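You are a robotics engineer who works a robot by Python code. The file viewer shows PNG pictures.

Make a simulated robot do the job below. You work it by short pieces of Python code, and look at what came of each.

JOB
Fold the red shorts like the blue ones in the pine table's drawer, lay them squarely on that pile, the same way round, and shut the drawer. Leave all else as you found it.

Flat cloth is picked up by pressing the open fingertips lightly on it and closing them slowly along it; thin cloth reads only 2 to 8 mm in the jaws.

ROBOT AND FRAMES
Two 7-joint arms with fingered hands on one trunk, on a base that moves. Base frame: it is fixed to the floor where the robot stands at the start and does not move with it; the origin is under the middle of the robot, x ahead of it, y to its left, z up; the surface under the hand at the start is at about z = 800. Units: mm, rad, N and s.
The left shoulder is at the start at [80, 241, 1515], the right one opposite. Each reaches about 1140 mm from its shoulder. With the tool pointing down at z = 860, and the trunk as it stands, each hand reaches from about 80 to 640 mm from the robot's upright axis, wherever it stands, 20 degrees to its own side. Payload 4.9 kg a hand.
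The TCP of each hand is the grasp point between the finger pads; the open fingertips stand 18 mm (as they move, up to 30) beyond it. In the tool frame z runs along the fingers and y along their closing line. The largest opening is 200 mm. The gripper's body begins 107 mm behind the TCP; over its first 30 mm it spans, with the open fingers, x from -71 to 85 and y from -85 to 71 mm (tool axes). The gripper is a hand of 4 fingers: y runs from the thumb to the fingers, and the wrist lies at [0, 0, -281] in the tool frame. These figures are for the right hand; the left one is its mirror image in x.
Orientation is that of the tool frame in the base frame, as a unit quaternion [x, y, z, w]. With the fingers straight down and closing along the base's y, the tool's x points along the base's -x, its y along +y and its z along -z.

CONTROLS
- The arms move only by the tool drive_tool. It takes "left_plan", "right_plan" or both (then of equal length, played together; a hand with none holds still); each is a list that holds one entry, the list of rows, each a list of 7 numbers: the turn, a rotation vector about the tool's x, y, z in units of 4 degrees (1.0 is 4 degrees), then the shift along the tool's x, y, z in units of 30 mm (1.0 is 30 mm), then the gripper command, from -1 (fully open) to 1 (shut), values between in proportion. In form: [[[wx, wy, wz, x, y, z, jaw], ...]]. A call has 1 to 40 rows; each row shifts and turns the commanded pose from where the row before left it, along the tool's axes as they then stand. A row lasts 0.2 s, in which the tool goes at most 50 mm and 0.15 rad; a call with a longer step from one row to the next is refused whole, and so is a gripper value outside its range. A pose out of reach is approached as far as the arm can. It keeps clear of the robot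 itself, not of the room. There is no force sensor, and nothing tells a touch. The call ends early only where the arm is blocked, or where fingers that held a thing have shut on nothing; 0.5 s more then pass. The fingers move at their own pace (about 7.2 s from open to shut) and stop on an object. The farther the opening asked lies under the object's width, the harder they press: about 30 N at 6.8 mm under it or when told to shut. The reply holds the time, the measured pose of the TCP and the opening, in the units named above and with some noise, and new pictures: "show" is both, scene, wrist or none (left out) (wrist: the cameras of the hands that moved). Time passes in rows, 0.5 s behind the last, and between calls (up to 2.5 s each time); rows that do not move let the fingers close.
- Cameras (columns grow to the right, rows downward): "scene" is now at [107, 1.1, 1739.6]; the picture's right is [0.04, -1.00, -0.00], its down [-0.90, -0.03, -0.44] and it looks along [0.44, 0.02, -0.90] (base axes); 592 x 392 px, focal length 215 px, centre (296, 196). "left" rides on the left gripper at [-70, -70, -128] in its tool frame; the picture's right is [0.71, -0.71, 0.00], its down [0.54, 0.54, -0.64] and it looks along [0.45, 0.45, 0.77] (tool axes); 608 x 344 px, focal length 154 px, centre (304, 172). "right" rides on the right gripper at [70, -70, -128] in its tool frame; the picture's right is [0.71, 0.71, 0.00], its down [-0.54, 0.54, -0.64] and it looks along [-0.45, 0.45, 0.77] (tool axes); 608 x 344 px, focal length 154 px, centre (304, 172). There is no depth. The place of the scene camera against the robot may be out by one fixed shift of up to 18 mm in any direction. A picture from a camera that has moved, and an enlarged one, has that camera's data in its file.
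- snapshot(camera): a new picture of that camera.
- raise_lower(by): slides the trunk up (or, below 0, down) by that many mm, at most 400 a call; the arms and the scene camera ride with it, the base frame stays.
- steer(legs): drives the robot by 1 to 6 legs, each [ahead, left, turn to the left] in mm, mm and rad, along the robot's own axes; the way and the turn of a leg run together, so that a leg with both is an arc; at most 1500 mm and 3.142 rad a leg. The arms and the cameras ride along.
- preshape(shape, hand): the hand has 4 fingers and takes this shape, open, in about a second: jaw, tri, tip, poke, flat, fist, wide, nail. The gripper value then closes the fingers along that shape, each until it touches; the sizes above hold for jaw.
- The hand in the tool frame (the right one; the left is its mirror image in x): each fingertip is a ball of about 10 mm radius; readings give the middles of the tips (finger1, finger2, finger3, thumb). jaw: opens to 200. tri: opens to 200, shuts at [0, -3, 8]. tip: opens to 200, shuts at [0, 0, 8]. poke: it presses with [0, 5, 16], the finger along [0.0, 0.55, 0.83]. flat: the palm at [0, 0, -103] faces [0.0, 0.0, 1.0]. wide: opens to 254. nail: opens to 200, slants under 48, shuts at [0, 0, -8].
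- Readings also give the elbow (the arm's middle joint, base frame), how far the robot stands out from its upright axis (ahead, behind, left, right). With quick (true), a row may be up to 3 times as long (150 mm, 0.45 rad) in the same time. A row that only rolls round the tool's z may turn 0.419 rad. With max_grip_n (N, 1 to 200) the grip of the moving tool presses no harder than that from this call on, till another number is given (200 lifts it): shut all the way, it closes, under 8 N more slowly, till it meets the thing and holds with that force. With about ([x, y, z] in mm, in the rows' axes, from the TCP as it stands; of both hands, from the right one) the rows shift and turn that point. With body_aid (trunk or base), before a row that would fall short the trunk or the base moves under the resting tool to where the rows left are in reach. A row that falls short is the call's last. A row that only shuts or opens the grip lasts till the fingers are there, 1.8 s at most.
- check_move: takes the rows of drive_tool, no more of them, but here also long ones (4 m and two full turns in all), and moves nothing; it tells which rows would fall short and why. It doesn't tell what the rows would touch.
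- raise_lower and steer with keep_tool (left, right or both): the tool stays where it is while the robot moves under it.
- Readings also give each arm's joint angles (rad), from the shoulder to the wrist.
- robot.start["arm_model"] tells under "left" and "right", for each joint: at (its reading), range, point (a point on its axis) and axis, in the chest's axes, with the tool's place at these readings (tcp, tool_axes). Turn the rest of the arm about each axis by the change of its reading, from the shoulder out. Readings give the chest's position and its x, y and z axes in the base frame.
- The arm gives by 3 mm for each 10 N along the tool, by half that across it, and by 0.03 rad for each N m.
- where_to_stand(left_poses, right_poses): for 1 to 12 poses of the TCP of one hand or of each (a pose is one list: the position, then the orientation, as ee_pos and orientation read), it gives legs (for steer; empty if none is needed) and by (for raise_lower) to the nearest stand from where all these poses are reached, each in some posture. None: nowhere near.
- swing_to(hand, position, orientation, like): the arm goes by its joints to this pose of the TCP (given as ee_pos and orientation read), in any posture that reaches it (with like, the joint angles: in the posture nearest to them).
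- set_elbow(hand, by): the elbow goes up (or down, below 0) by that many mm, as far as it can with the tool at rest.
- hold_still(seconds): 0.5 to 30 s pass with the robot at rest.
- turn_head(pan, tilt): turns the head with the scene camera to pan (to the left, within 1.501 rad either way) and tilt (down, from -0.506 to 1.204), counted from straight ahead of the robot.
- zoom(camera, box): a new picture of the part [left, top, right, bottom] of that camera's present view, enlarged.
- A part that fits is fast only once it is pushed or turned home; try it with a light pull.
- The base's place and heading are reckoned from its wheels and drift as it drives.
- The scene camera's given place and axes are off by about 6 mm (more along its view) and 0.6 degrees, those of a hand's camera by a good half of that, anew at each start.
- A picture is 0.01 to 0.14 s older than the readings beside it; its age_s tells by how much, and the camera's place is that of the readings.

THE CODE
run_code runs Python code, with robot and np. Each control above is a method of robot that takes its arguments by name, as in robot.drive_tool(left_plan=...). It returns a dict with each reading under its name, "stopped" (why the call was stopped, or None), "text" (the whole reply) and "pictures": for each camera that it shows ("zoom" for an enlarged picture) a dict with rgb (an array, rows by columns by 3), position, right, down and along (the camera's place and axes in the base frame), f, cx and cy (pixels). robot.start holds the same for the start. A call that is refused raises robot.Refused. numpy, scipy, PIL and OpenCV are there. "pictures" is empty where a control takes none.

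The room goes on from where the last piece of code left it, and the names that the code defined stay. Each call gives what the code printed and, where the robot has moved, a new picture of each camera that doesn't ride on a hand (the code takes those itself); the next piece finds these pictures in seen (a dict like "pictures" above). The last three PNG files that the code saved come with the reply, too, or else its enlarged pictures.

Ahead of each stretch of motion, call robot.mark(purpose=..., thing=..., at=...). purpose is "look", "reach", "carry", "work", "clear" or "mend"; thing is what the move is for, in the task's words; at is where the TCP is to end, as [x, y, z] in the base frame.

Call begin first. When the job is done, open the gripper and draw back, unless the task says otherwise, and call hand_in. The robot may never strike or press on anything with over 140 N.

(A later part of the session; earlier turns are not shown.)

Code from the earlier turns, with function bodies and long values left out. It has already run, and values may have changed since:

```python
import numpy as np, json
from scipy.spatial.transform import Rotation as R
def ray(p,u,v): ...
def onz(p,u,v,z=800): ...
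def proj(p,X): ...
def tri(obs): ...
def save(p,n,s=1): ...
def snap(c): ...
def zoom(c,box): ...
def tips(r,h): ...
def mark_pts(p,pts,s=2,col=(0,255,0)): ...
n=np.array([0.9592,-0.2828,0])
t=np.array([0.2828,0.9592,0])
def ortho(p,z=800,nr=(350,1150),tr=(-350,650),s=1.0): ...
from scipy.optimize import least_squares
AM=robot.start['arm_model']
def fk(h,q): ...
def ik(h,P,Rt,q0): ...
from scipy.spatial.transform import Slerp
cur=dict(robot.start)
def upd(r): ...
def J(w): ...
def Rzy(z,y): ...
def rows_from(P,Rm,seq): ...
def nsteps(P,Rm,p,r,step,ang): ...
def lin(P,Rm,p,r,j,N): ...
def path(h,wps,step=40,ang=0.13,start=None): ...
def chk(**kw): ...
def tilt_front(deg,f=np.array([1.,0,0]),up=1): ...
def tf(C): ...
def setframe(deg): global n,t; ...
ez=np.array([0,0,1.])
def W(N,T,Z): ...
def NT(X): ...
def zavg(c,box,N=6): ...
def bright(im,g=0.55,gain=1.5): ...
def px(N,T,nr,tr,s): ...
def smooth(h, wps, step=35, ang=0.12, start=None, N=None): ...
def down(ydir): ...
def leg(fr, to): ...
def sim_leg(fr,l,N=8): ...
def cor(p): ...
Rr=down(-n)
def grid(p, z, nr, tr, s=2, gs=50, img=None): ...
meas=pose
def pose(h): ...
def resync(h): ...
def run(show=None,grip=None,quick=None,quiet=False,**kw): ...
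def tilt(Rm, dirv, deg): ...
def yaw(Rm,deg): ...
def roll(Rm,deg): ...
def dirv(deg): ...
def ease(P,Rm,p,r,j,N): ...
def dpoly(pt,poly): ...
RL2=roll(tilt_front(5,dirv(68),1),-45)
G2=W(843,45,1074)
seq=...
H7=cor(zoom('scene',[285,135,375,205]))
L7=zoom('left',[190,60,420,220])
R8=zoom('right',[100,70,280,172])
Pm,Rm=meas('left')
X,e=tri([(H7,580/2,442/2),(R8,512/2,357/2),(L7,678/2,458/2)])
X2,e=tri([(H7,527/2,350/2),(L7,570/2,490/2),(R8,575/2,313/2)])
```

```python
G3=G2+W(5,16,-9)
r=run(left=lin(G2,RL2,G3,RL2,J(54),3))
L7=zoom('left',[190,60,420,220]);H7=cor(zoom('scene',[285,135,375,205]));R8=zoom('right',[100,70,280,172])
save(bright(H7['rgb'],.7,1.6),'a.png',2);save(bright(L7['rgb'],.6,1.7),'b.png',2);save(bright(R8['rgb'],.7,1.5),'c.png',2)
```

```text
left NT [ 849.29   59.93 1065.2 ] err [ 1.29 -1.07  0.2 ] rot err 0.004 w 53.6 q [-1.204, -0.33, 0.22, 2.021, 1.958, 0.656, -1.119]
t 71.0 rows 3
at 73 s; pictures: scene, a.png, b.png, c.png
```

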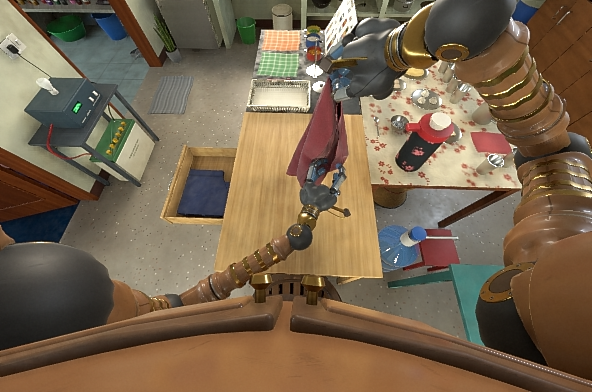

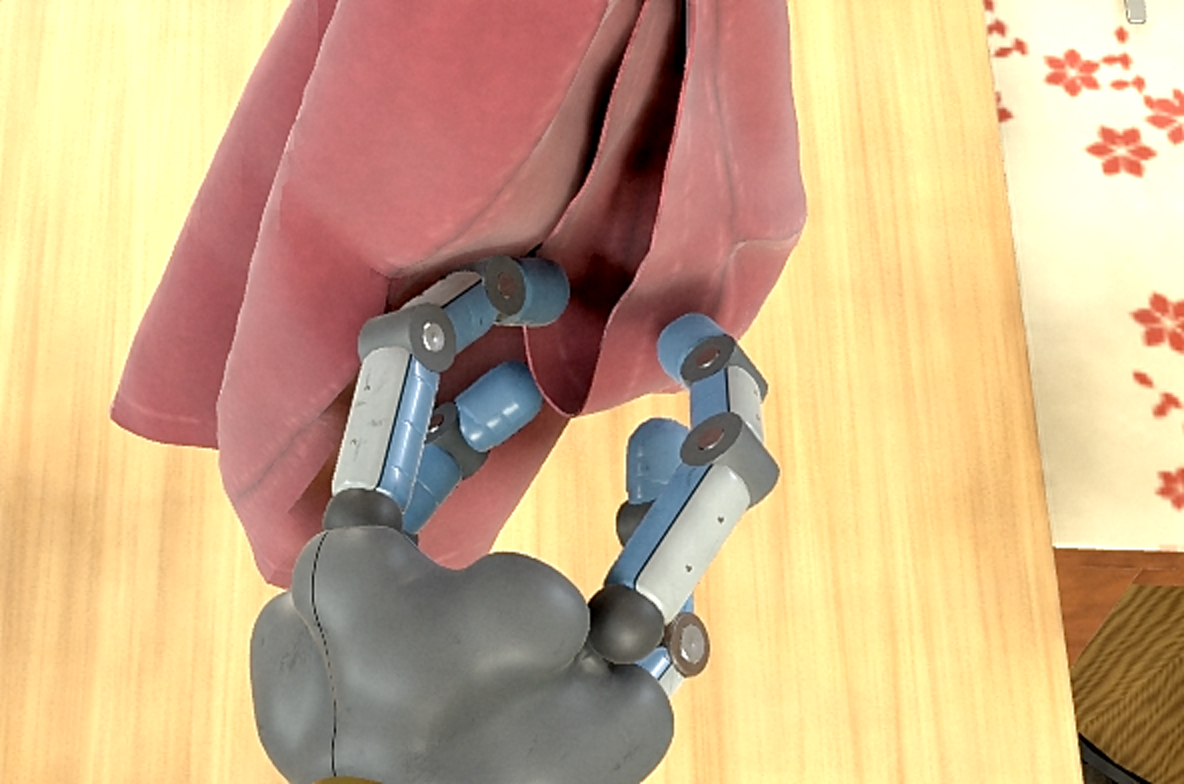

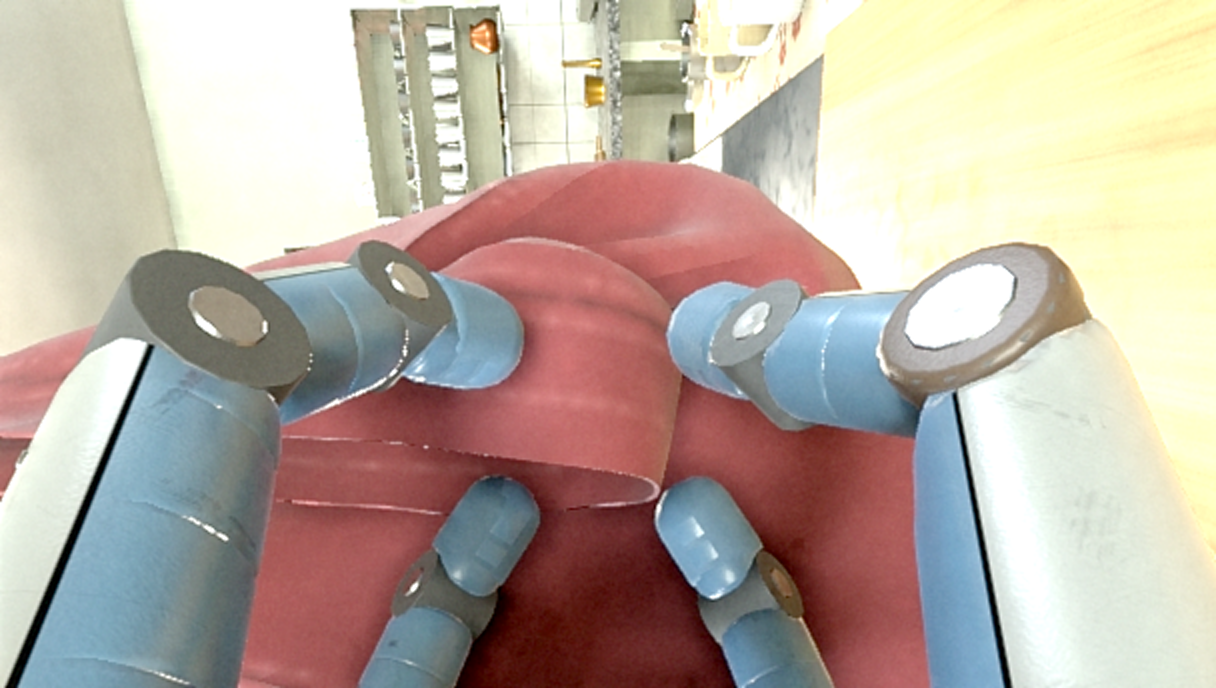

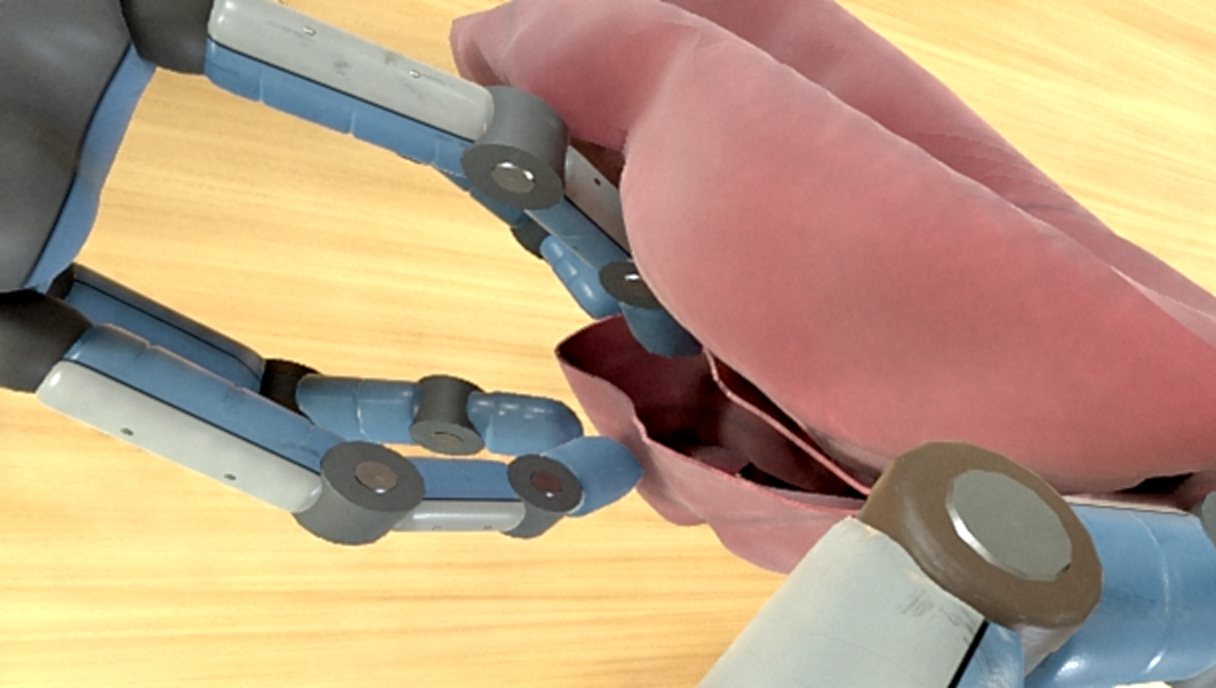

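```python
G4=G3+RL2[:,2]*6
seq=[(G3+RL2[:,2]*2*k,RL2,J(48-7*k)) for k in (1,2,3)]+[(G4,RL2,1.0)]*2
r=run(left=seq,grip=20);print(r['left_fingertips'])
L7=zoom('left',[190,60,420,220]);save(bright(L7['rgb'],.6,1.7),'a.png',2)
robot.mark(purpose='work',thing='red shorts',at=W(800,15,1085).tolist())
r=run(left=path('left',[(W(810,20,1080),RL2,1,15)]));print(r['left_fingertips'])
H7=cor(zoom('scene',[275,135,365,205]));save(bright(H7['rgb'],.7,1.6),'b.png',2)
L7=zoom('left',[190,60,420,220]);save(bright(L7['rgb'],.6,1.7),'c.png',2)
```

```text
left NT [ 852.13   66.02 1064.9 ] err [ 1.89 -0.52  0.42] rot err 0.003 w 28.6 q [-1.203, -0.316, 0.229, 2.011, 1.967, 0.648, -1.129]
t 75.4 rows 5
[[-12.9, -0.9, 1.9], [0.7, 14.0, 1.7], [11.6, -0.7, 1.6], [0.0, -15.2, 3.0]]
left NT [ 810.96   18.72 1080.6 ] err [ 0.96 -1.28  0.6 ] rot err 0.004 w 25.9 q [-1.21, -0.457, 0.173, 2.149, 1.936, 0.71, -1.091]
t 77.9 rows 5
[[-12.1, -1.2, 3.4], [-0.1, 13.2, 3.6], [12.5, 0.5, 2.2], [1.0, -14.9, 3.4]]
at 80 s; pictures: scene, a.png, b.png, c.png
```

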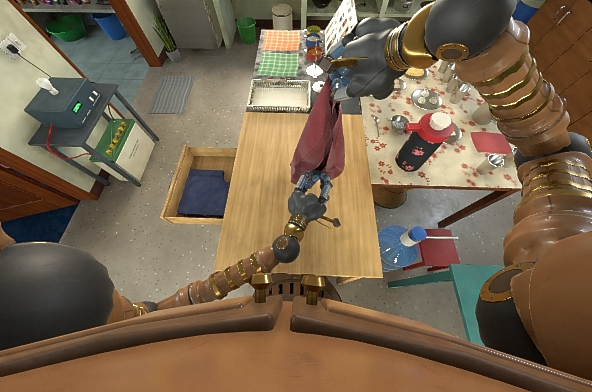

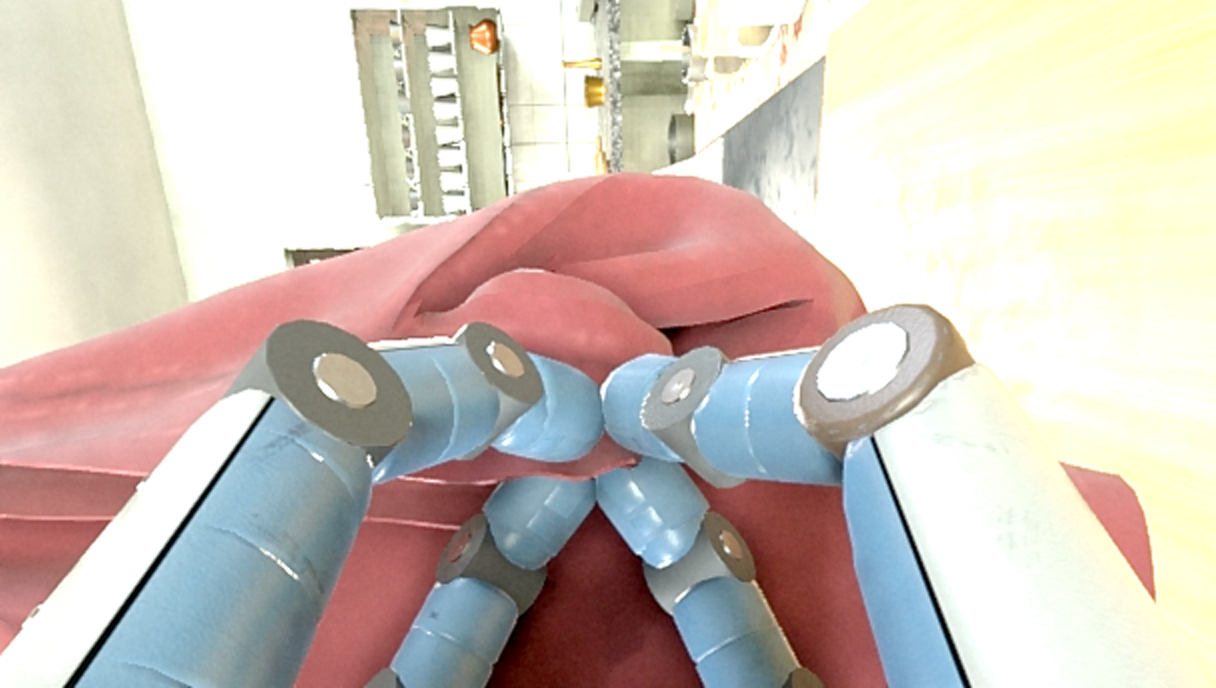

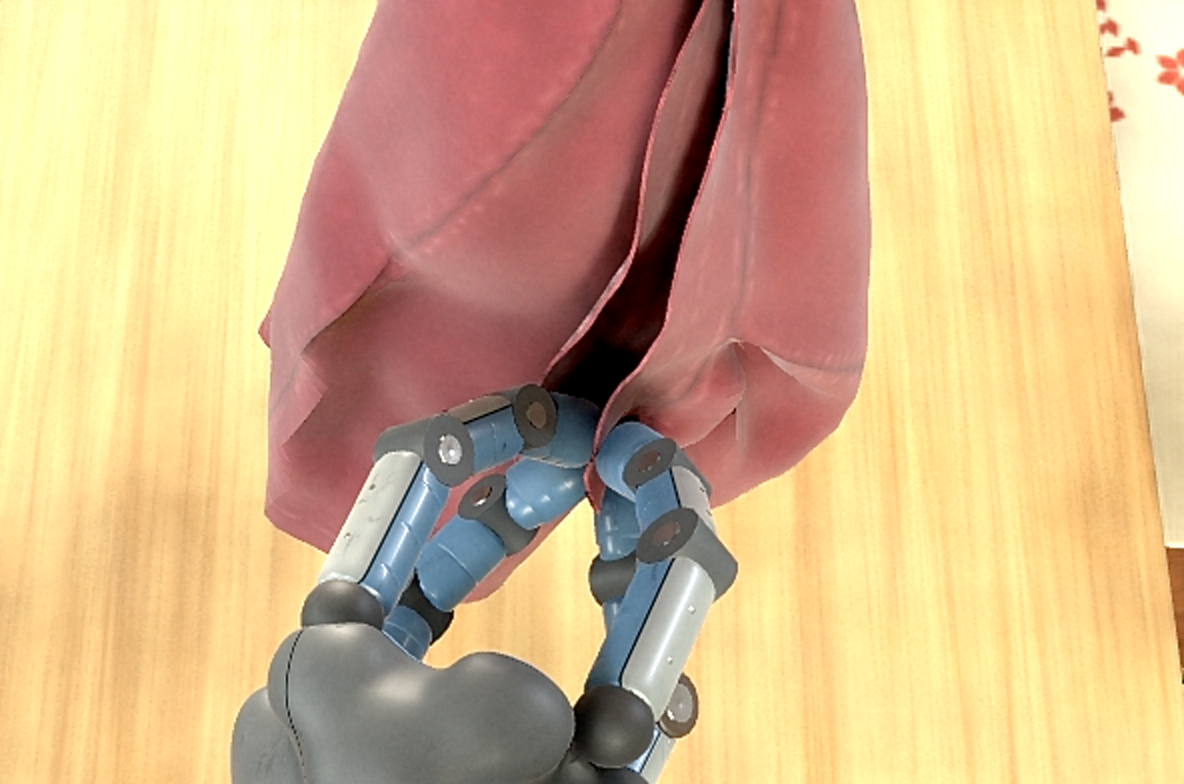

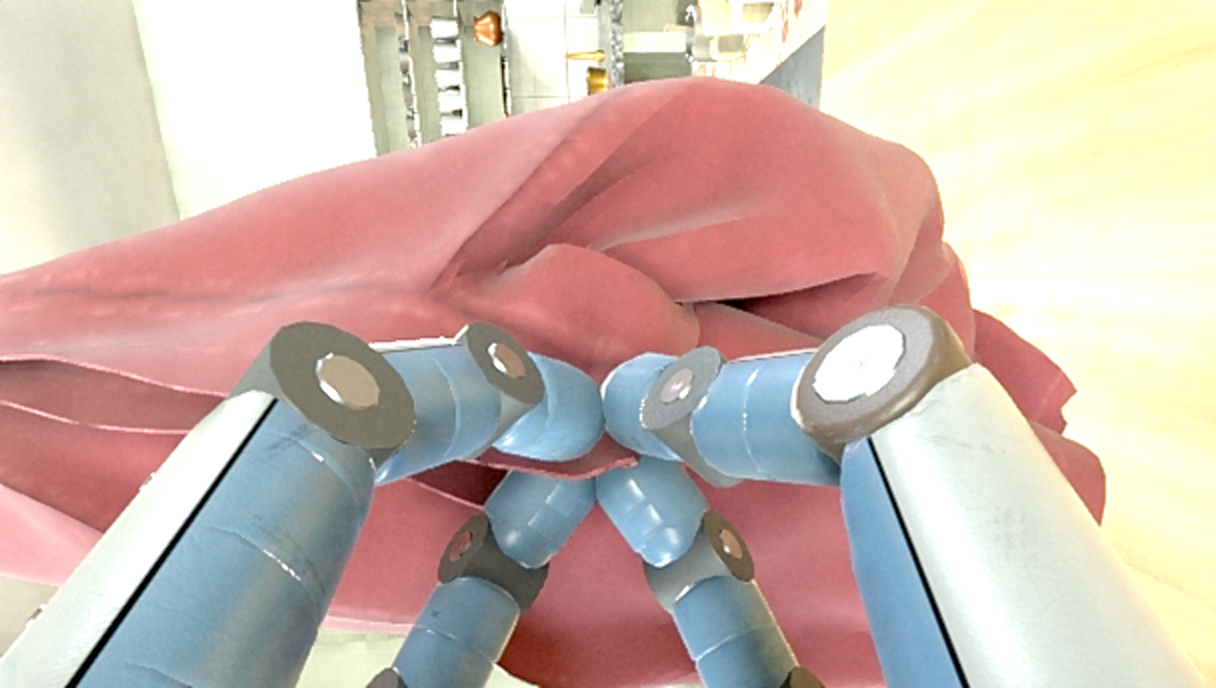

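```python
PR,RRm=pose('right');PL,RLm=pose('left')
RLe=roll(tilt_front(45,dirv(80),1),45)
RRe=tilt(yaw(Rr,-150),dirv(105),45)
pr0=PR+RRm[:,2]*6;pl0=PL+RLm[:,2]*6
pr1=W(909,300,1315);pl1=W(575,300,1315)
d0=pl0-pr0;d1=pl1-pr1;print(np.linalg.norm(d0))
N=26;sl=[];sr=[]
rvL=R.from_matrix(RLm.T@RLe).as_rotvec();rvR=R.from_matrix(RRm.T@RRe).as_rotvec()
u0=d0/np.linalg.norm(d0);u1=d1/np.linalg.norm(d1);om=np.arccos(u0@u1)
for k in range(1,N+1):
    u=k/N;s=0.4*u+0.6*(3*u*u-2*u**3)
    d=(np.sin((1-s)*om)*u0+np.sin(s*om)*u1)/np.sin(om)*(np.linalg.norm(d0)*(1-s)+334*s-15*np.sin(np.pi*s))
    pr=pr0+(pr1-pr0)*s+ez*45*np.sin(np.pi*s)+t*(-(pr1-pr0)@t*0.2*np.sin(np.pi*s))
    a=RLm@R.from_rotvec(rvL*s).as_matrix();b=RRm@R.from_rotvec(rvR*s).as_matrix()
    sl.append((pr+d-a[:,2]*6,a,1));sr.append((pr-b[:,2]*6,b,1))
print([NT(x[0]).round() for x in sl[::4]]);print(chk(left=sl,right=sr))
print(np.abs(np.array(rows_from(PL,RLm,sl))).max(0))
```

```text
326.16326819797524
[array([ 803.,   22., 1082.]), array([ 756.,   34., 1103.]), array([ 695.,   60., 1142.]), array([ 638.,  106., 1192.]), array([ 597.,  169., 1241.]), array([ 577.,  237., 1284.]), array([ 574.,  288., 1314.])]
left hand would fall short: row 12, 13, 14, 15, 16, 17, 18, 19, 20, 21, 22, 23, 24, 25, 26 (row 12: joint 1, 5 at its end (1 is at the shoulder); short by 17.0 mm and 0.07 rad; another posture of the arm reaches the last pose; with body_aid the robot looks for a place from which the rows are in reach)
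left fingertips at the last pose, as now bent (base frame): [[642.0, 106.0, 1312.0], [649.0, 117.0, 1325.0], [633.0, 125.0, 1324.0], [626.0, 114.0, 1310.0]]
right fingertips at the last pose, as now bent (base frame): [[950.0, 27.0, 1325.0], [969.0, 22.0, 1323.0], [958.0, 12.0, 1311.0], [946.0, 17.0, 1316.0]]
[0.54 0.15 1.01 0.55 0.59 0.16 1.  ]
at 81 s; pictures: scene
```

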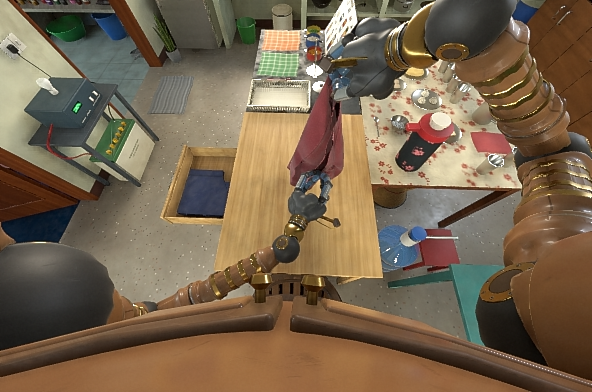

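```python
key=[0,0.3,0.65,1.0]
RLe=roll(tilt_front(50,dirv(75),1),35)
slL=Slerp(key,R.from_matrix(np.array([RLm,roll(tilt_front(8,dirv(28),1),-45),roll(tilt_front(38,dirv(40),1),-15),RLe])))
N=28;sl=[];sr=[]
for k in range(1,N+1):
    u=k/N;s=0.4*u+0.6*(3*u*u-2*u**3)
    d=(np.sin((1-s)*om)*u0+np.sin(s*om)*u1)/np.sin(om)*(np.linalg.norm(d0)*(1-s)+334*s-15*np.sin(np.pi*s))
    pr=pr0+(pr1-pr0)*s+ez*45*np.sin(np.pi*s)+t*(-(pr1-pr0)@t*0.2*np.sin(np.pi*s))
    a=slL(u).as_matrix();b=RRm@R.from_rotvec(rvR*s).as_matrix()
    sl.append((pr+d-a[:,2]*6,a,1));sr.append((pr-b[:,2]*6,b,1))
print(chk(left=sl,right=sr))
print(np.abs(np.array(rows_from(PL,RLm,sl))).max(0))
def chestP(P,Rm):
    A=np.array(cur['chest axes']).T;return A.T@(P-np.array(cur['chest position'])),A.T@Rm
def simq(h,seq,every=3):
    q=np.array(cur[h+'_joint angles']);
    for i,(p,r_,j) in enumerate(seq):
        q,e=ik(h,*chestP(p,r_),q)
        if i%every==0 or i==len(seq)-1: print(i,q.round(2),round(e,1))
simq('left',sl)
```

```text
left hand would fall short: row 10, 11, 12, 13, 14, 15, 16, 17, 18, 19, 20, 21, 22, 23, 24, 25, 26, 27, 28 (row 10: joint 2 at its end (1 is at the shoulder); short by 6.0 mm and 0.017 rad; another posture of the arm reaches the last pose; with body_aid the robot looks for a place from which the rows are in reach)
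left fingertips at the last pose, as now bent (base frame): [[643.0, 106.0, 1313.0], [649.0, 119.0, 1325.0], [633.0, 126.0, 1323.0], [626.0, 113.0, 1310.0]]
right fingertips at the last pose, as now bent (base frame): [[950.0, 27.0, 1325.0], [969.0, 22.0, 1323.0], [958.0, 11.0, 1311.0], [946.0, 17.0, 1316.0]]
[0.9  0.78 0.63 0.43 0.57 0.35 1.  ]
0 [-1.24 -0.5   0.25  2.17  2.03  0.6  -1.13] 0.0
3 [-1.47 -0.69  0.55  2.23  2.35  0.36 -1.22] 0.0
6 [-1.67 -0.93  0.79  2.21  2.53  0.1  -1.12] 0.0
9 [-1.58 -0.92  1.    2.23  1.41 -0.34  0.02] 0.0
12 [-1.64 -0.98  1.21  2.3   1.2  -0.57  0.25] 0.0
15 [-1.77 -1.1   1.39  2.3   1.14 -0.74  0.36] 0.0
18 [-1.85 -1.11  1.57  2.26  1.13 -0.96  0.3 ] 15.3
21 [-1.85 -1.13  1.62  2.26  1.07 -1.    0.2 ] 57.1
24 [-1.85 -1.13  1.65  2.26  0.97 -1.04  0.11] 98.4
27 [-1.85 -1.13  1.65  2.28  0.84 -1.07  0.03] 132.1
at 81 s; pictures: scene
```

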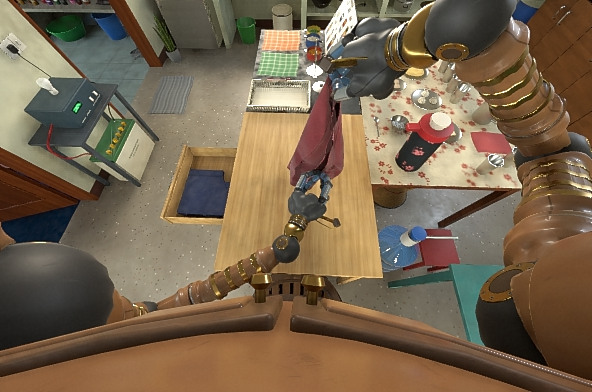

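```python
def variant(fw,az1,pit1,k1,zend=1315,pe=50,N=30,delay=0.0,aze=75):
    RLe=roll(tilt_front(pe,dirv(aze),1),35)
    slL=Slerp([0,k1,(k1+1)/2,1.0],R.from_matrix(np.array([RLm,roll(tilt_front(pit1,dirv(az1),1),-45),roll(tilt_front((pit1+pe)/2+5,dirv((az1+aze)/2-8),1),-10),RLe])))
    sl=[];sr=[];p1=W(909,300,zend)
    for k in range(1,N+1):
        u=k/N;s0=0.4*u+0.6*(3*u*u-2*u**3);s=max(0,(s0-delay)/(1-delay));s=s*s*(3-2*s) if delay else s
        d=(np.sin((1-s)*om)*u0+np.sin(s*om)*u1)/np.sin(om)*(np.linalg.norm(d0)*(1-s)+334*s-15*np.sin(np.pi*s))
        st_=min(1,u/fw);st_=st_*st_*(3-2*st_)
        dd=p1-pr0
        pr=pr0+n*(dd@n)*s+ez*dd[2]*s+t*(dd@t)*st_+ez*20*np.sin(np.pi*s)
        a=slL(u).as_matrix();b=RRm@R.from_rotvec(rvR*s0).as_matrix()
        sl.append((pr+d-a[:,2]*6,a,1));sr.append((pr-b[:,2]*6,b,1))
    return sl,sr
for args in [(0.35,30,8,0.4),(0.35,45,10,0.4),(0.3,40,20,0.35),(0.5,30,8,0.4)]:
  for delay in (0,0.2):
    sl,sr=variant(*args,delay=delay)
    print(args,delay,chk(left=sl,right=sr).split('left fingertips')[0][-230:])
simq('left',variant(0.35,30,8,0.4,delay=0.2)[0])
```

```text
(0.35, 30, 8, 0.4) 0 26, 27, 28, 29, 30 (row 8: joint 1, 5 at its end (1 is at the shoulder); short by 8.0 mm and 0.017 rad; another posture of the arm reaches the last pose; with body_aid the robot looks for a place from which the rows are in reach)

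(0.35, 30, 8, 0.4) 0.2 6, 27, 28, 29, 30 (row 8: joint 1, 5 at its end (1 is at the shoulder); short by 24.0 mm and 0.052 rad; another posture of the arm reaches the last pose; with body_aid the robot looks for a place from which the rows are in reach)

(0.35, 45, 10, 0.4) 0 , 27, 28, 29, 30 (row 10: joint 1, 5 at its end (1 is at the shoulder); short by 20.0 mm and 0.035 rad; another posture of the arm reaches the last pose; with body_aid the robot looks for a place from which the rows are in reach)

(0.35, 45, 10, 0.4) 0.2 6, 27, 28, 29, 30 (row 9: joint 1, 5 at its end (1 is at the shoulder); short by 16.0 mm and 0.035 rad; another posture of the arm reaches the last pose; with body_aid the robot looks for a place from which the rows are in reach)

(0.3, 40, 20, 0.35) 0 6, 27, 28, 29, 30 (row 7: joint 1, 5 at its end (1 is at the shoulder); short by 32.0 mm and 0.052 rad; another posture of the arm reaches the last pose; with body_aid the robot looks for a place from which the rows are in reach)

(0.3, 40, 20, 0.35) 0.2 23, 24, 25, 26, 27 (row 6: joint 1, 5 at its end (1 is at the shoulder); short by 8.0 mm and 0.017 rad; another posture of the arm reaches the last pose; with body_aid the robot looks for a place from which the rows are in reach)

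(0.5, 30, 8, 0.4) 0  26, 27, 28, 29, 30 (row 15: joint 1 at its end (1 is at the shoulder); short by 17.0 mm and 0.087 rad; another posture of the arm reaches the last pose; with body_aid the robot looks for a place from which the rows are in reach)

(0.5, 30, 8, 0.4) 0.2 6, 27, 28, 29, 30 (row 9: joint 1, 5 at its end (1 is at the shoulder); short by 11.0 mm and 0.035 rad; another posture of the arm reaches the last pose; with body_aid the robot looks for a place from which the rows are in reach)

0 [-1.23 -0.47  0.23  2.15  2.    0.63 -1.12] 0.0
3 [-1.46 -0.48  0.59  2.1   2.38  0.41 -1.34] 0.0
6 [-1.85 -0.56  1.03  1.94  2.84  0.23 -1.59] 4.6
9 [-1.85 -0.2   1.52  1.79  1.26 -0.65 -0.26] 0.0
12 [-1.85 -0.33  1.57  1.82  1.37 -0.78 -0.29] 10.2
15 [-1.85 -0.57  1.57  1.95  1.24 -0.8  -0.11] 12.4
18 [-1.85 -0.84  1.57  2.05  1.16 -0.8   0.04] 28.4
21 [-1.85 -1.1   1.57  2.13  1.11 -0.78  0.16] 55.8
24 [-1.85 -1.13  1.64  2.19  1.04 -0.9   0.13] 88.7
27 [-1.85 -1.13  1.66  2.25  0.92 -1.01  0.07] 117.0
29 [-1.85 -1.13  1.65  2.28  0.84 -1.07  0.03] 132.1
at 81 s; pictures: scene
```

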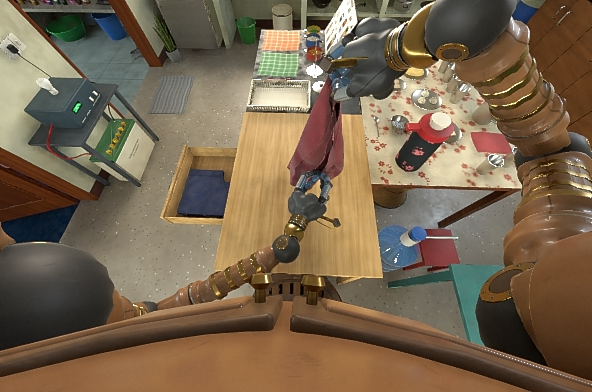

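```python
def variant2(dn,dt,az1,pit1,k1,zend=1315,pe=50,N=34,u0_=0.25,aze=75,fw=0.33):
    RLe=roll(tilt_front(pe,dirv(aze),1),35)
    slL=Slerp([0,k1,(k1+1)/2,1.0],R.from_matrix(np.array([RLm,roll(tilt_front(pit1,dirv(az1),1),-45),roll(tilt_front((pit1+pe)/2+5,dirv((az1+aze)/2-8),1),-10),RLe])))
    sl=[];sr=[];p1=W(909,300,zend);ss=lambda x:np.clip(x,0,1)**2*(3-2*np.clip(x,0,1))
    for k in range(1,N+1):
        u=k/N;v=np.clip((u-u0_)/(1-u0_),0,1);s=0.4*v+0.6*ss(v);st_=ss(u/fw)
        d=(np.sin((1-s)*om)*u0+np.sin(s*om)*u1)/np.sin(om)*(np.linalg.norm(d0)*(1-s)+334*s-15*np.sin(np.pi*s))
        pa=pr0+W(dn,dt,0)*st_
        pr=pa+(p1-pr0-W(dn,dt,0))*s
        a=slL(v).as_matrix();b=RRm@R.from_rotvec(rvR*ss(u)).as_matrix()
        sl.append((pr+d-a[:,2]*6,a,1));sr.append((pr-b[:,2]*6,b,1))
    return sl,sr
for args in [(110,230,45,15,0.35),(110,230,55,25,0.35),(130,260,45,15,0.35),(130,260,55,30,0.35),(90,200,55,25,0.35)]:
    sl,sr=variant2(*args)
    print(args,chk(left=sl,right=sr).split('left fingertips')[0][-230:])
simq('left',variant2(110,230,55,25,0.35)[0])
```

```text
(110, 230, 45, 15, 0.35) , 30, 31, 32, 33, 34 (row 11: joint 5 at its end (1 is at the shoulder); short by 3.0 mm and 0.017 rad; another posture of the arm reaches the last pose; with body_aid the robot looks for a place from which the rows are in reach)

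(110, 230, 55, 25, 0.35) 1, 32, 33, 34 (row 26: joint 2, 3, 5 at its end (1 is at the shoulder); short by 21.0 mm and 0.087 rad; another posture of the arm reaches the last pose; with body_aid the robot looks for a place from which the rows are in reach)

(130, 260, 45, 15, 0.35) 0, 31, 32, 33, 34 (row 28: joint 2, 5 at its end (1 is at the shoulder); short by 18.0 mm and 0.07 rad; another posture of the arm reaches the last pose; with body_aid the robot looks for a place from which the rows are in reach)

(130, 260, 55, 30, 0.35)  30, 31, 32, 33, 34 (row 15: joint 5 at its end (1 is at the shoulder); short by 18.0 mm and 0.052 rad; another posture of the arm reaches the last pose; with body_aid the robot looks for a place from which the rows are in reach)

(90, 200, 55, 25, 0.35) , 27, 28, 30, 32, 34 (row 12: joint 5 at its end (1 is at the shoulder); short by 7.0 mm and 0.017 rad; another posture of the arm reaches the last pose; with body_aid the robot looks for a place from which the rows are in reach)

0 [-1.21 -0.44  0.19  2.13  1.95  0.7  -1.09] 0.0
3 [-1.21 -0.3   0.3   2.03  2.07  0.61 -1.22] 0.0
6 [-1.18 -0.08  0.42  1.83  2.21  0.47 -1.42] 0.0
9 [-1.06  0.07  0.44  1.72  2.62  0.41 -1.88] 0.0
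12 [ 0.77  0.33 -1.55  1.83  2.84  0.63 -1.72] 0.0
15 [ 0.61  1.28 -2.11  1.94  2.84  0.86 -0.62] 0.0
18 [ 0.48  1.74 -2.39  2.01  2.84  0.79 -0.22] 0.0
21 [ 0.47  1.98 -2.5   2.06  2.84  0.64 -0.23] 0.0
24 [ 0.5   2.14 -2.52  2.07  2.84  0.45 -0.34] 6.4
27 [ 0.67  2.14 -2.38  2.03  2.84  0.28 -0.64] 42.0
30 [ 0.77  2.14 -2.3   1.99  2.84  0.17 -0.88] 77.6
33 [ 0.81  2.14 -2.26  1.97  2.84  0.15 -1.1 ] 109.5
at 81 s; pictures: scene
```

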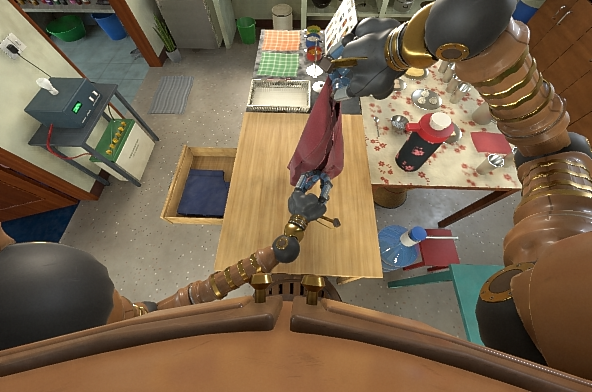

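```python
def fkw(h,q):
    p,Rm,pts=fk(h,q);A=np.array(cur['chest axes']).T;c=np.array(cur['chest position'])
    return A@p+c,A@Rm,[A@x+c for x in pts]
q0=np.array(cur['left_joint angles'])
RLe=roll(tilt_front(50,dirv(75),1),35)
for seed in ([0.3,0.8,-0.8,2.1,0.8,-1.4,0.3],[0,0.6,-0.3,2.1,0.3,-1.4,0.3],[0.6,0.9,-1.3,2.0,1.0,-1.4,0.3]):
    qe,e=ik('left',*chestP(pl1-RLe[:,2]*6,RLe),np.array(seed));print(qe,e)
def jpath(qs,N):
    from scipy.interpolate import PchipInterpolator
    qs=np.array(qs);d=np.r_[0,np.cumsum(np.linalg.norm(np.diff(qs,axis=0),axis=1))];f=PchipInterpolator(d/d[-1],qs)
    p0,Rr0,_=fkw('left',qs[0]);dp=PL-p0;dR=Rr0.T@RLm
    out=[]
    for k in range(1,N+1):
        u=k/N;s=0.5*u+0.5*u*u*(3-2*u);p,Rm,_=fkw('left',f(s));out.append((p+dp,Rm@dR,1))
    return out
for seed in ([0.3,0.8,-0.8,2.1,0.8,-1.4,0.3],[0,0.6,-0.3,2.1,0.3,-1.4,0.3]):
    qe,e=ik('left',*chestP(pl1-RLe[:,2]*6,RLe),np.array(seed))
    sl=jpath([q0,qe],32)
    print([NT(x[0]).round() for x in sl[::4]],[round(np.linalg.norm(x[0]-pr0)) for x in sl[::4]])
    print(chk(left=sl).split('left fingertips')[0][-230:])
```

```text
[ 0.7   0.96 -0.99  2.04  0.7  -1.72 -0.08] 0.00041892645446078554
[ 0.35  0.71 -0.5   2.04  0.41 -1.92 -0.42] 0.0007768288953104779
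[ 0.83  1.19 -1.24  2.04  0.86 -1.52  0.12] 0.0002140070453846924
[array([ 824.,   22., 1095.]), array([ 891.,   34., 1184.]), array([ 953.,   47., 1312.]), array([ 993.,   53., 1428.]), array([1007.,   73., 1473.]), array([ 968.,  139., 1436.]), array([ 849.,  229., 1371.]), array([ 682.,  288., 1328.])] [312, 232, 161, 176, 197, 150, 129, 244]
short: row 17, 18, 19, 20, 21 (row 17: the arm would meet the other arm; short by 9.0 mm and 0.105 rad; another posture of the arm reaches the last pose; with body_aid the robot looks for a place from which the rows are in reach)

[array([ 822.,   23., 1095.]), array([ 879.,   35., 1177.]), array([ 937.,   45., 1279.]), array([ 980.,   57., 1357.]), array([ 990.,   97., 1378.]), array([ 937.,  174., 1352.]), array([ 813.,  255., 1322.]), array([ 664.,  297., 1313.])] [312, 235, 170, 163, 163, 137, 169, 267]
every row is in reach
at 81 s; pictures: scene
```

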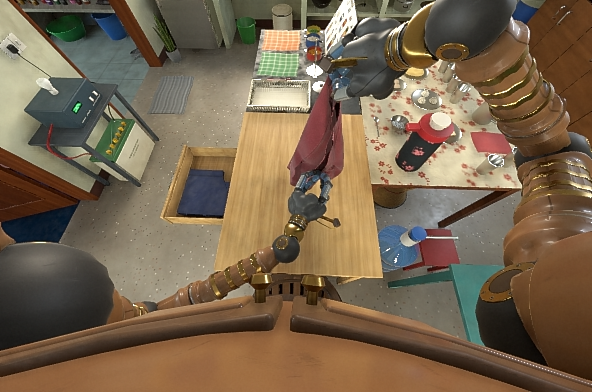

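```python
from scipy.sparse import lil_matrix
def trajopt(h,q0,qe,des,wp=0.02,wr=0.4,w1=1.0,w2=6.0):
    N=len(des);rg=np.array(AM[h]['range'])
    cp=[chestP(p,r_) for p,r_,_ in des]
    def f(x):
        Q=np.vstack([q0,x.reshape(N-1,7),qe]);res=[]
        for k in range(N-1):
            p,Rm,_=fk(h,Q[k+1]);res.append(np.r_[wp*(p-cp[k][0]),wr*R.from_matrix(cp[k][1].T@Rm).as_rotvec(),w2*(Q[k]-2*Q[k+1]+Q[k+2]),w1*(Q[k+1]-Q[k])])
        return np.concatenate(res)
    S=lil_matrix(((N-1)*20,(N-1)*7))
    for k in range(N-1): S[k*20:(k+1)*20,max(0,k-1)*7:min(N-1,k+2)*7]=1
    x0=np.linspace(q0,qe,N+1)[1:-1].ravel()
    s=least_squares(f,x0,jac_sparsity=S,bounds=(np.tile(rg[:,0]+.05,N-1),np.tile(rg[:,1]-.05,N-1)),max_nfev=40)
    return np.vstack([q0,s.x.reshape(N-1,7),qe])
qe,e=ik('left',*chestP(pl1-RLe[:,2]*6,RLe),np.array([0,0.6,-0.3,2.1,0.3,-1.4,0.3]))
dl,dr=variant2(90,190,30,8,0.3,N=17,u0_=0.2,fw=0.4)
Q=trajopt('left',q0,qe,dl)
print(Q.round(2))
from scipy.interpolate import CubicSpline
cs=CubicSpline(np.linspace(0,1,18),Q)
dl,sr=variant2(90,190,30,8,0.3,N=34,u0_=0.2,fw=0.4)
p0,Rr0,_=fkw('left',q0);sl=[]
for k in range(1,35):
    p,Rm,_=fkw('left',cs(k/34));Rm=Rm@R.from_rotvec(R.from_matrix(Rr0.T@RLm).as_rotvec()*(1-k/34)).as_matrix();sl.append((p+(PL-p0)*(1-k/34),Rm,1))
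print([NT(x[0]).round() for x in sl[::4]],[round(np.linalg.norm(a[0]+a[1][:,2]*6-b[0]-b[1][:,2]*6)) for a,b in zip(sl,sr)])
print(np.abs(np.array(rows_from(PL,RLm,sl))).max(0))
print(chk(left=sl,right=sr).split('left fingertips')[0][-230:])
```

```text
[[-1.21 -0.46  0.17  2.15  1.94  0.71 -1.09]
 [-1.07 -0.42  0.14  2.08  1.83  0.53 -1.02]
 [-0.93 -0.37  0.12  2.01  1.74  0.34 -0.94]
 [-0.8  -0.29  0.1   1.93  1.64  0.15 -0.87]
 [-0.66 -0.2   0.08  1.85  1.55 -0.05 -0.81]
 [-0.52 -0.13  0.07  1.8   1.46 -0.24 -0.74]
 [-0.39 -0.08  0.06  1.77  1.38 -0.44 -0.69]
 [-0.27 -0.04  0.05  1.78  1.3  -0.64 -0.64]
 [-0.15 -0.01  0.04  1.82  1.22 -0.82 -0.59]
 [-0.04  0.03  0.02  1.87  1.14 -1.   -0.56]
 [ 0.05  0.09 -0.    1.92  1.06 -1.16 -0.53]
 [ 0.14  0.16 -0.04  1.96  0.97 -1.3  -0.5 ]
 [ 0.2   0.24 -0.09  2.    0.88 -1.43 -0.48]
 [ 0.26  0.33 -0.15  2.03  0.79 -1.54 -0.46]
 [ 0.29  0.42 -0.22  2.05  0.7  -1.65 -0.45]
 [ 0.32  0.52 -0.3   2.06  0.6  -1.74 -0.44]
 [ 0.34  0.62 -0.4   2.06  0.51 -1.83 -0.43]
 [ 0.35  0.71 -0.5   2.04  0.41 -1.92 -0.42]]
[array([ 814.,   30., 1078.]), array([ 840.,   84., 1077.]), array([ 852.,  162., 1079.]), array([ 812.,  216., 1086.]), array([ 742.,  233., 1109.]), array([ 672.,  247., 1153.]), array([ 618.,  264., 1210.]), array([ 587.,  282., 1268.]), array([ 575.,  295., 1311.])] [326, 326, 327, 327, 327, 327, 327, 325, 324, 323, 322, 321, 320, 319, 317, 316, 315, 315, 314, 314, 315, 315, 316, 318, 319, 321, 323, 325, 327, 328, 330, 331, 332, 334]
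[0.89 0.63 0.68 0.4  0.47 0.65 1.  ]
every row is in reach
at 81 s; pictures: scene
```

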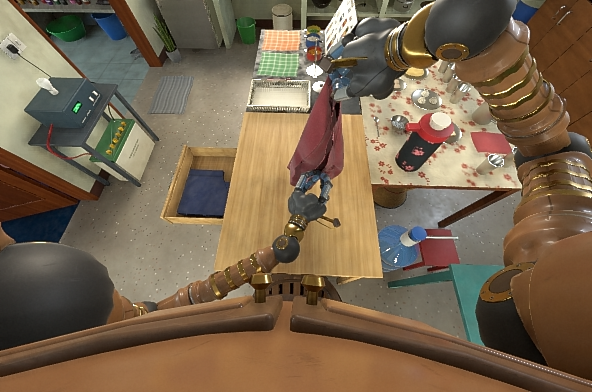

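```python
robot.mark(purpose='work',thing='red shorts',at=sl[-1][0].tolist())
r=run(left=sl,right=sr)
print(r['left_fingertips'],r['right_fingertips'])
```

```text
left NT [ 577.55  295.47 1321.3 ] err [ 3.56 -0.85  1.75] rot err 0.006 w 25.6 q [-0.403, 0.689, 0.417, 2.063, -0.091, -2.021, -0.963]
right NT [ 909.48  294.37 1320.3 ] err [-0.62 -1.53  1.06] rot err 0.004 w 16.6 q [0.824, 1.005, -1.131, 2.122, 0.7, -1.581, 1.922]
t 88.4 rows 34
[[-10.5, -1.4, 3.5], [-0.1, 13.2, 3.6], [13.0, -0.1, 3.0], [1.0, -14.9, 3.4]] [[11.5, -2.9, 4.9], [3.0, 13.9, 3.0], [-10.6, -0.6, 3.8], [-0.3, -10.1, 5.1]]
at 89 s; pictures: scene
```

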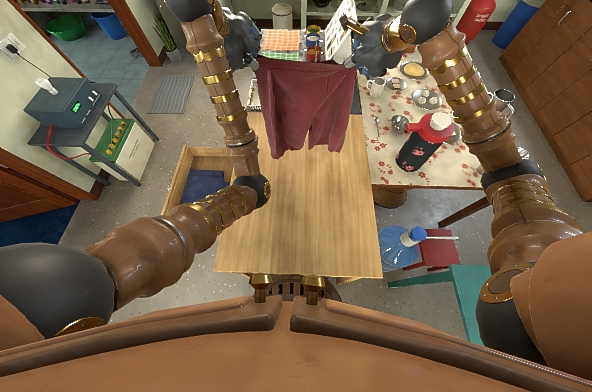

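```python
H8=cor(zoom('scene',[200,40,400,180]));save(bright(H8['rgb'],.7,1.5),'a.png',2)
save(bright(snap('left')['rgb'],.7,1.5),'b.png',2);save(bright(snap('right')['rgb'],.7,1.5),'c.png',2)
```

```text
at 92 s; pictures: a.png, b.png, c.png
```

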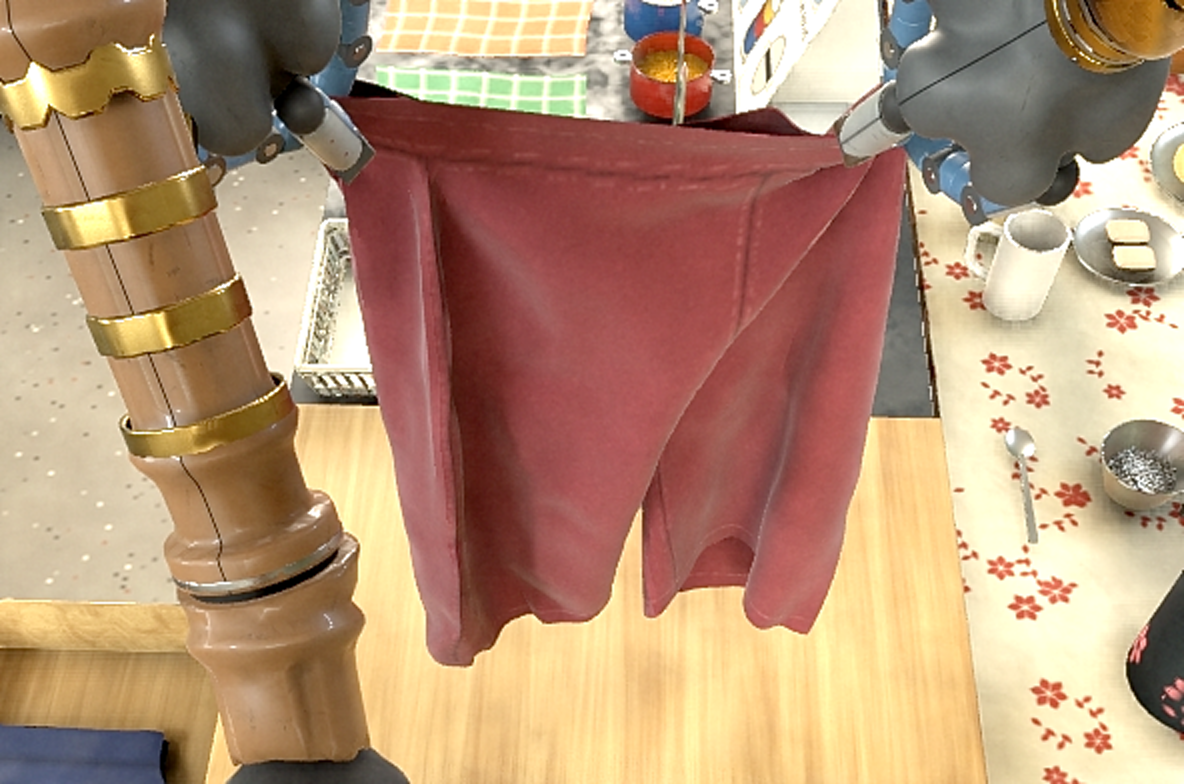

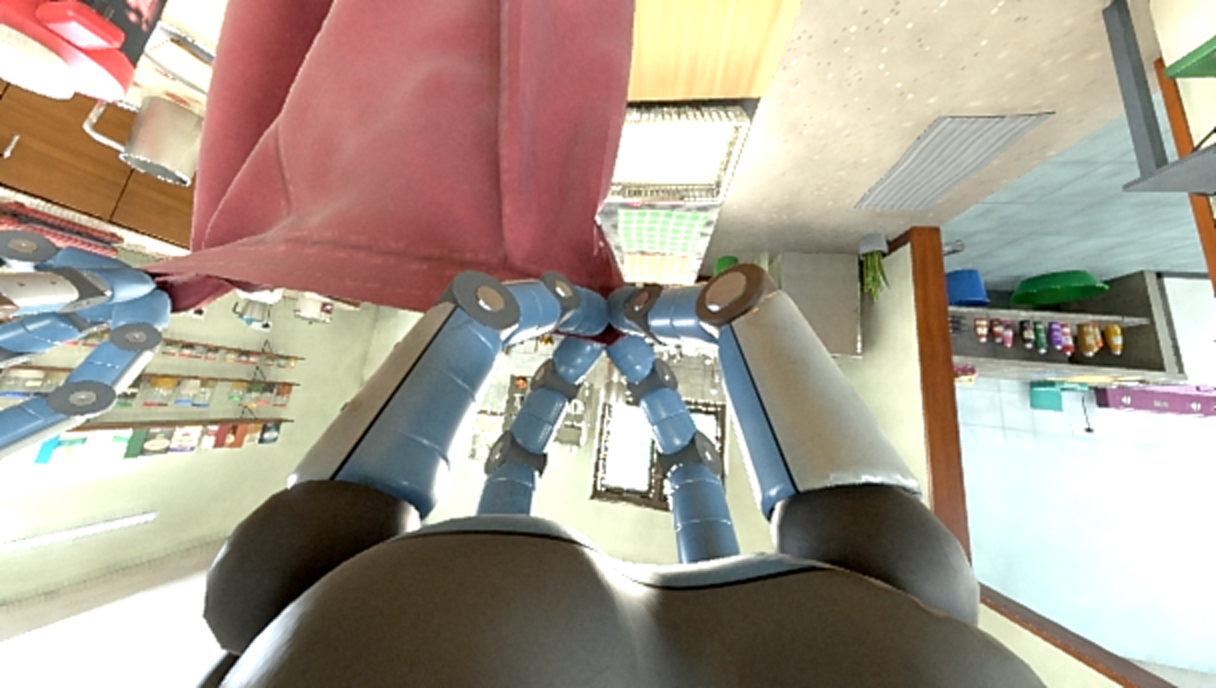

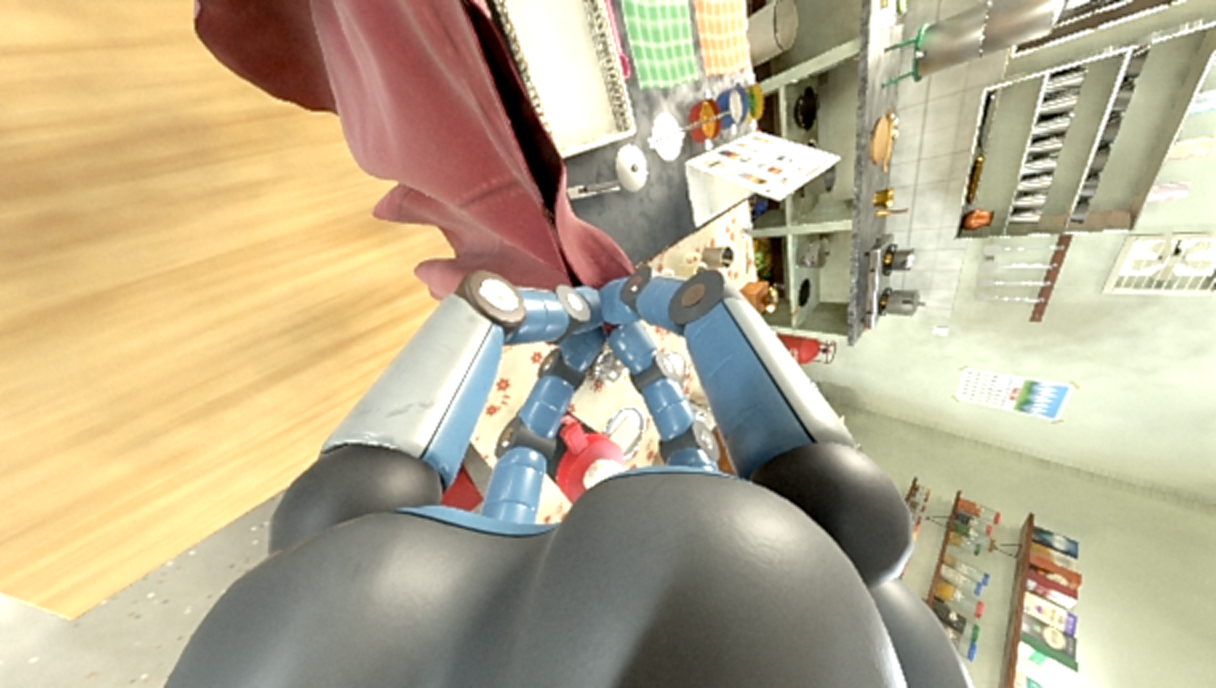

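```python
H9=cor(zavg('scene',[245,45,365,125],3));save(bright(H9['rgb'],.7,1.7),'a.png',2)
L9=zavg('left',[60,50,240,180],3);save(bright(L9['rgb'],.7,1.7),'b.png',2)
R9=zavg('right',[200,50,380,180],3);save(bright(R9['rgb'],.7,1.6),'c.png',2)
def ont(p,u,v,T):
    o,d=ray(p,u,v);return o+d*(T-o@t)/(d@t)
for uv in [(422,110),(428,165),(762,172),(758,135),(640,510),(455,662),(808,632),(650,615),(600,612)]: print(uv,NT(ont(H8,uv[0]/2,uv[1]/2,295)).round())
```

```text
(422, 110) [ 633.  295. 1320.]
(428, 165) [ 633.  295. 1288.]
(762, 172) [ 825.  295. 1288.]
(758, 135) [ 820.  295. 1310.]
(640, 510) [ 769.  295. 1012.]
(455, 662) [606. 295. 803.]
(808, 632) [927. 295. 864.]
(650, 615) [785. 295. 882.]
(600, 612) [741. 295. 884.]
at 92 s; pictures: a.png, b.png, c.png
```

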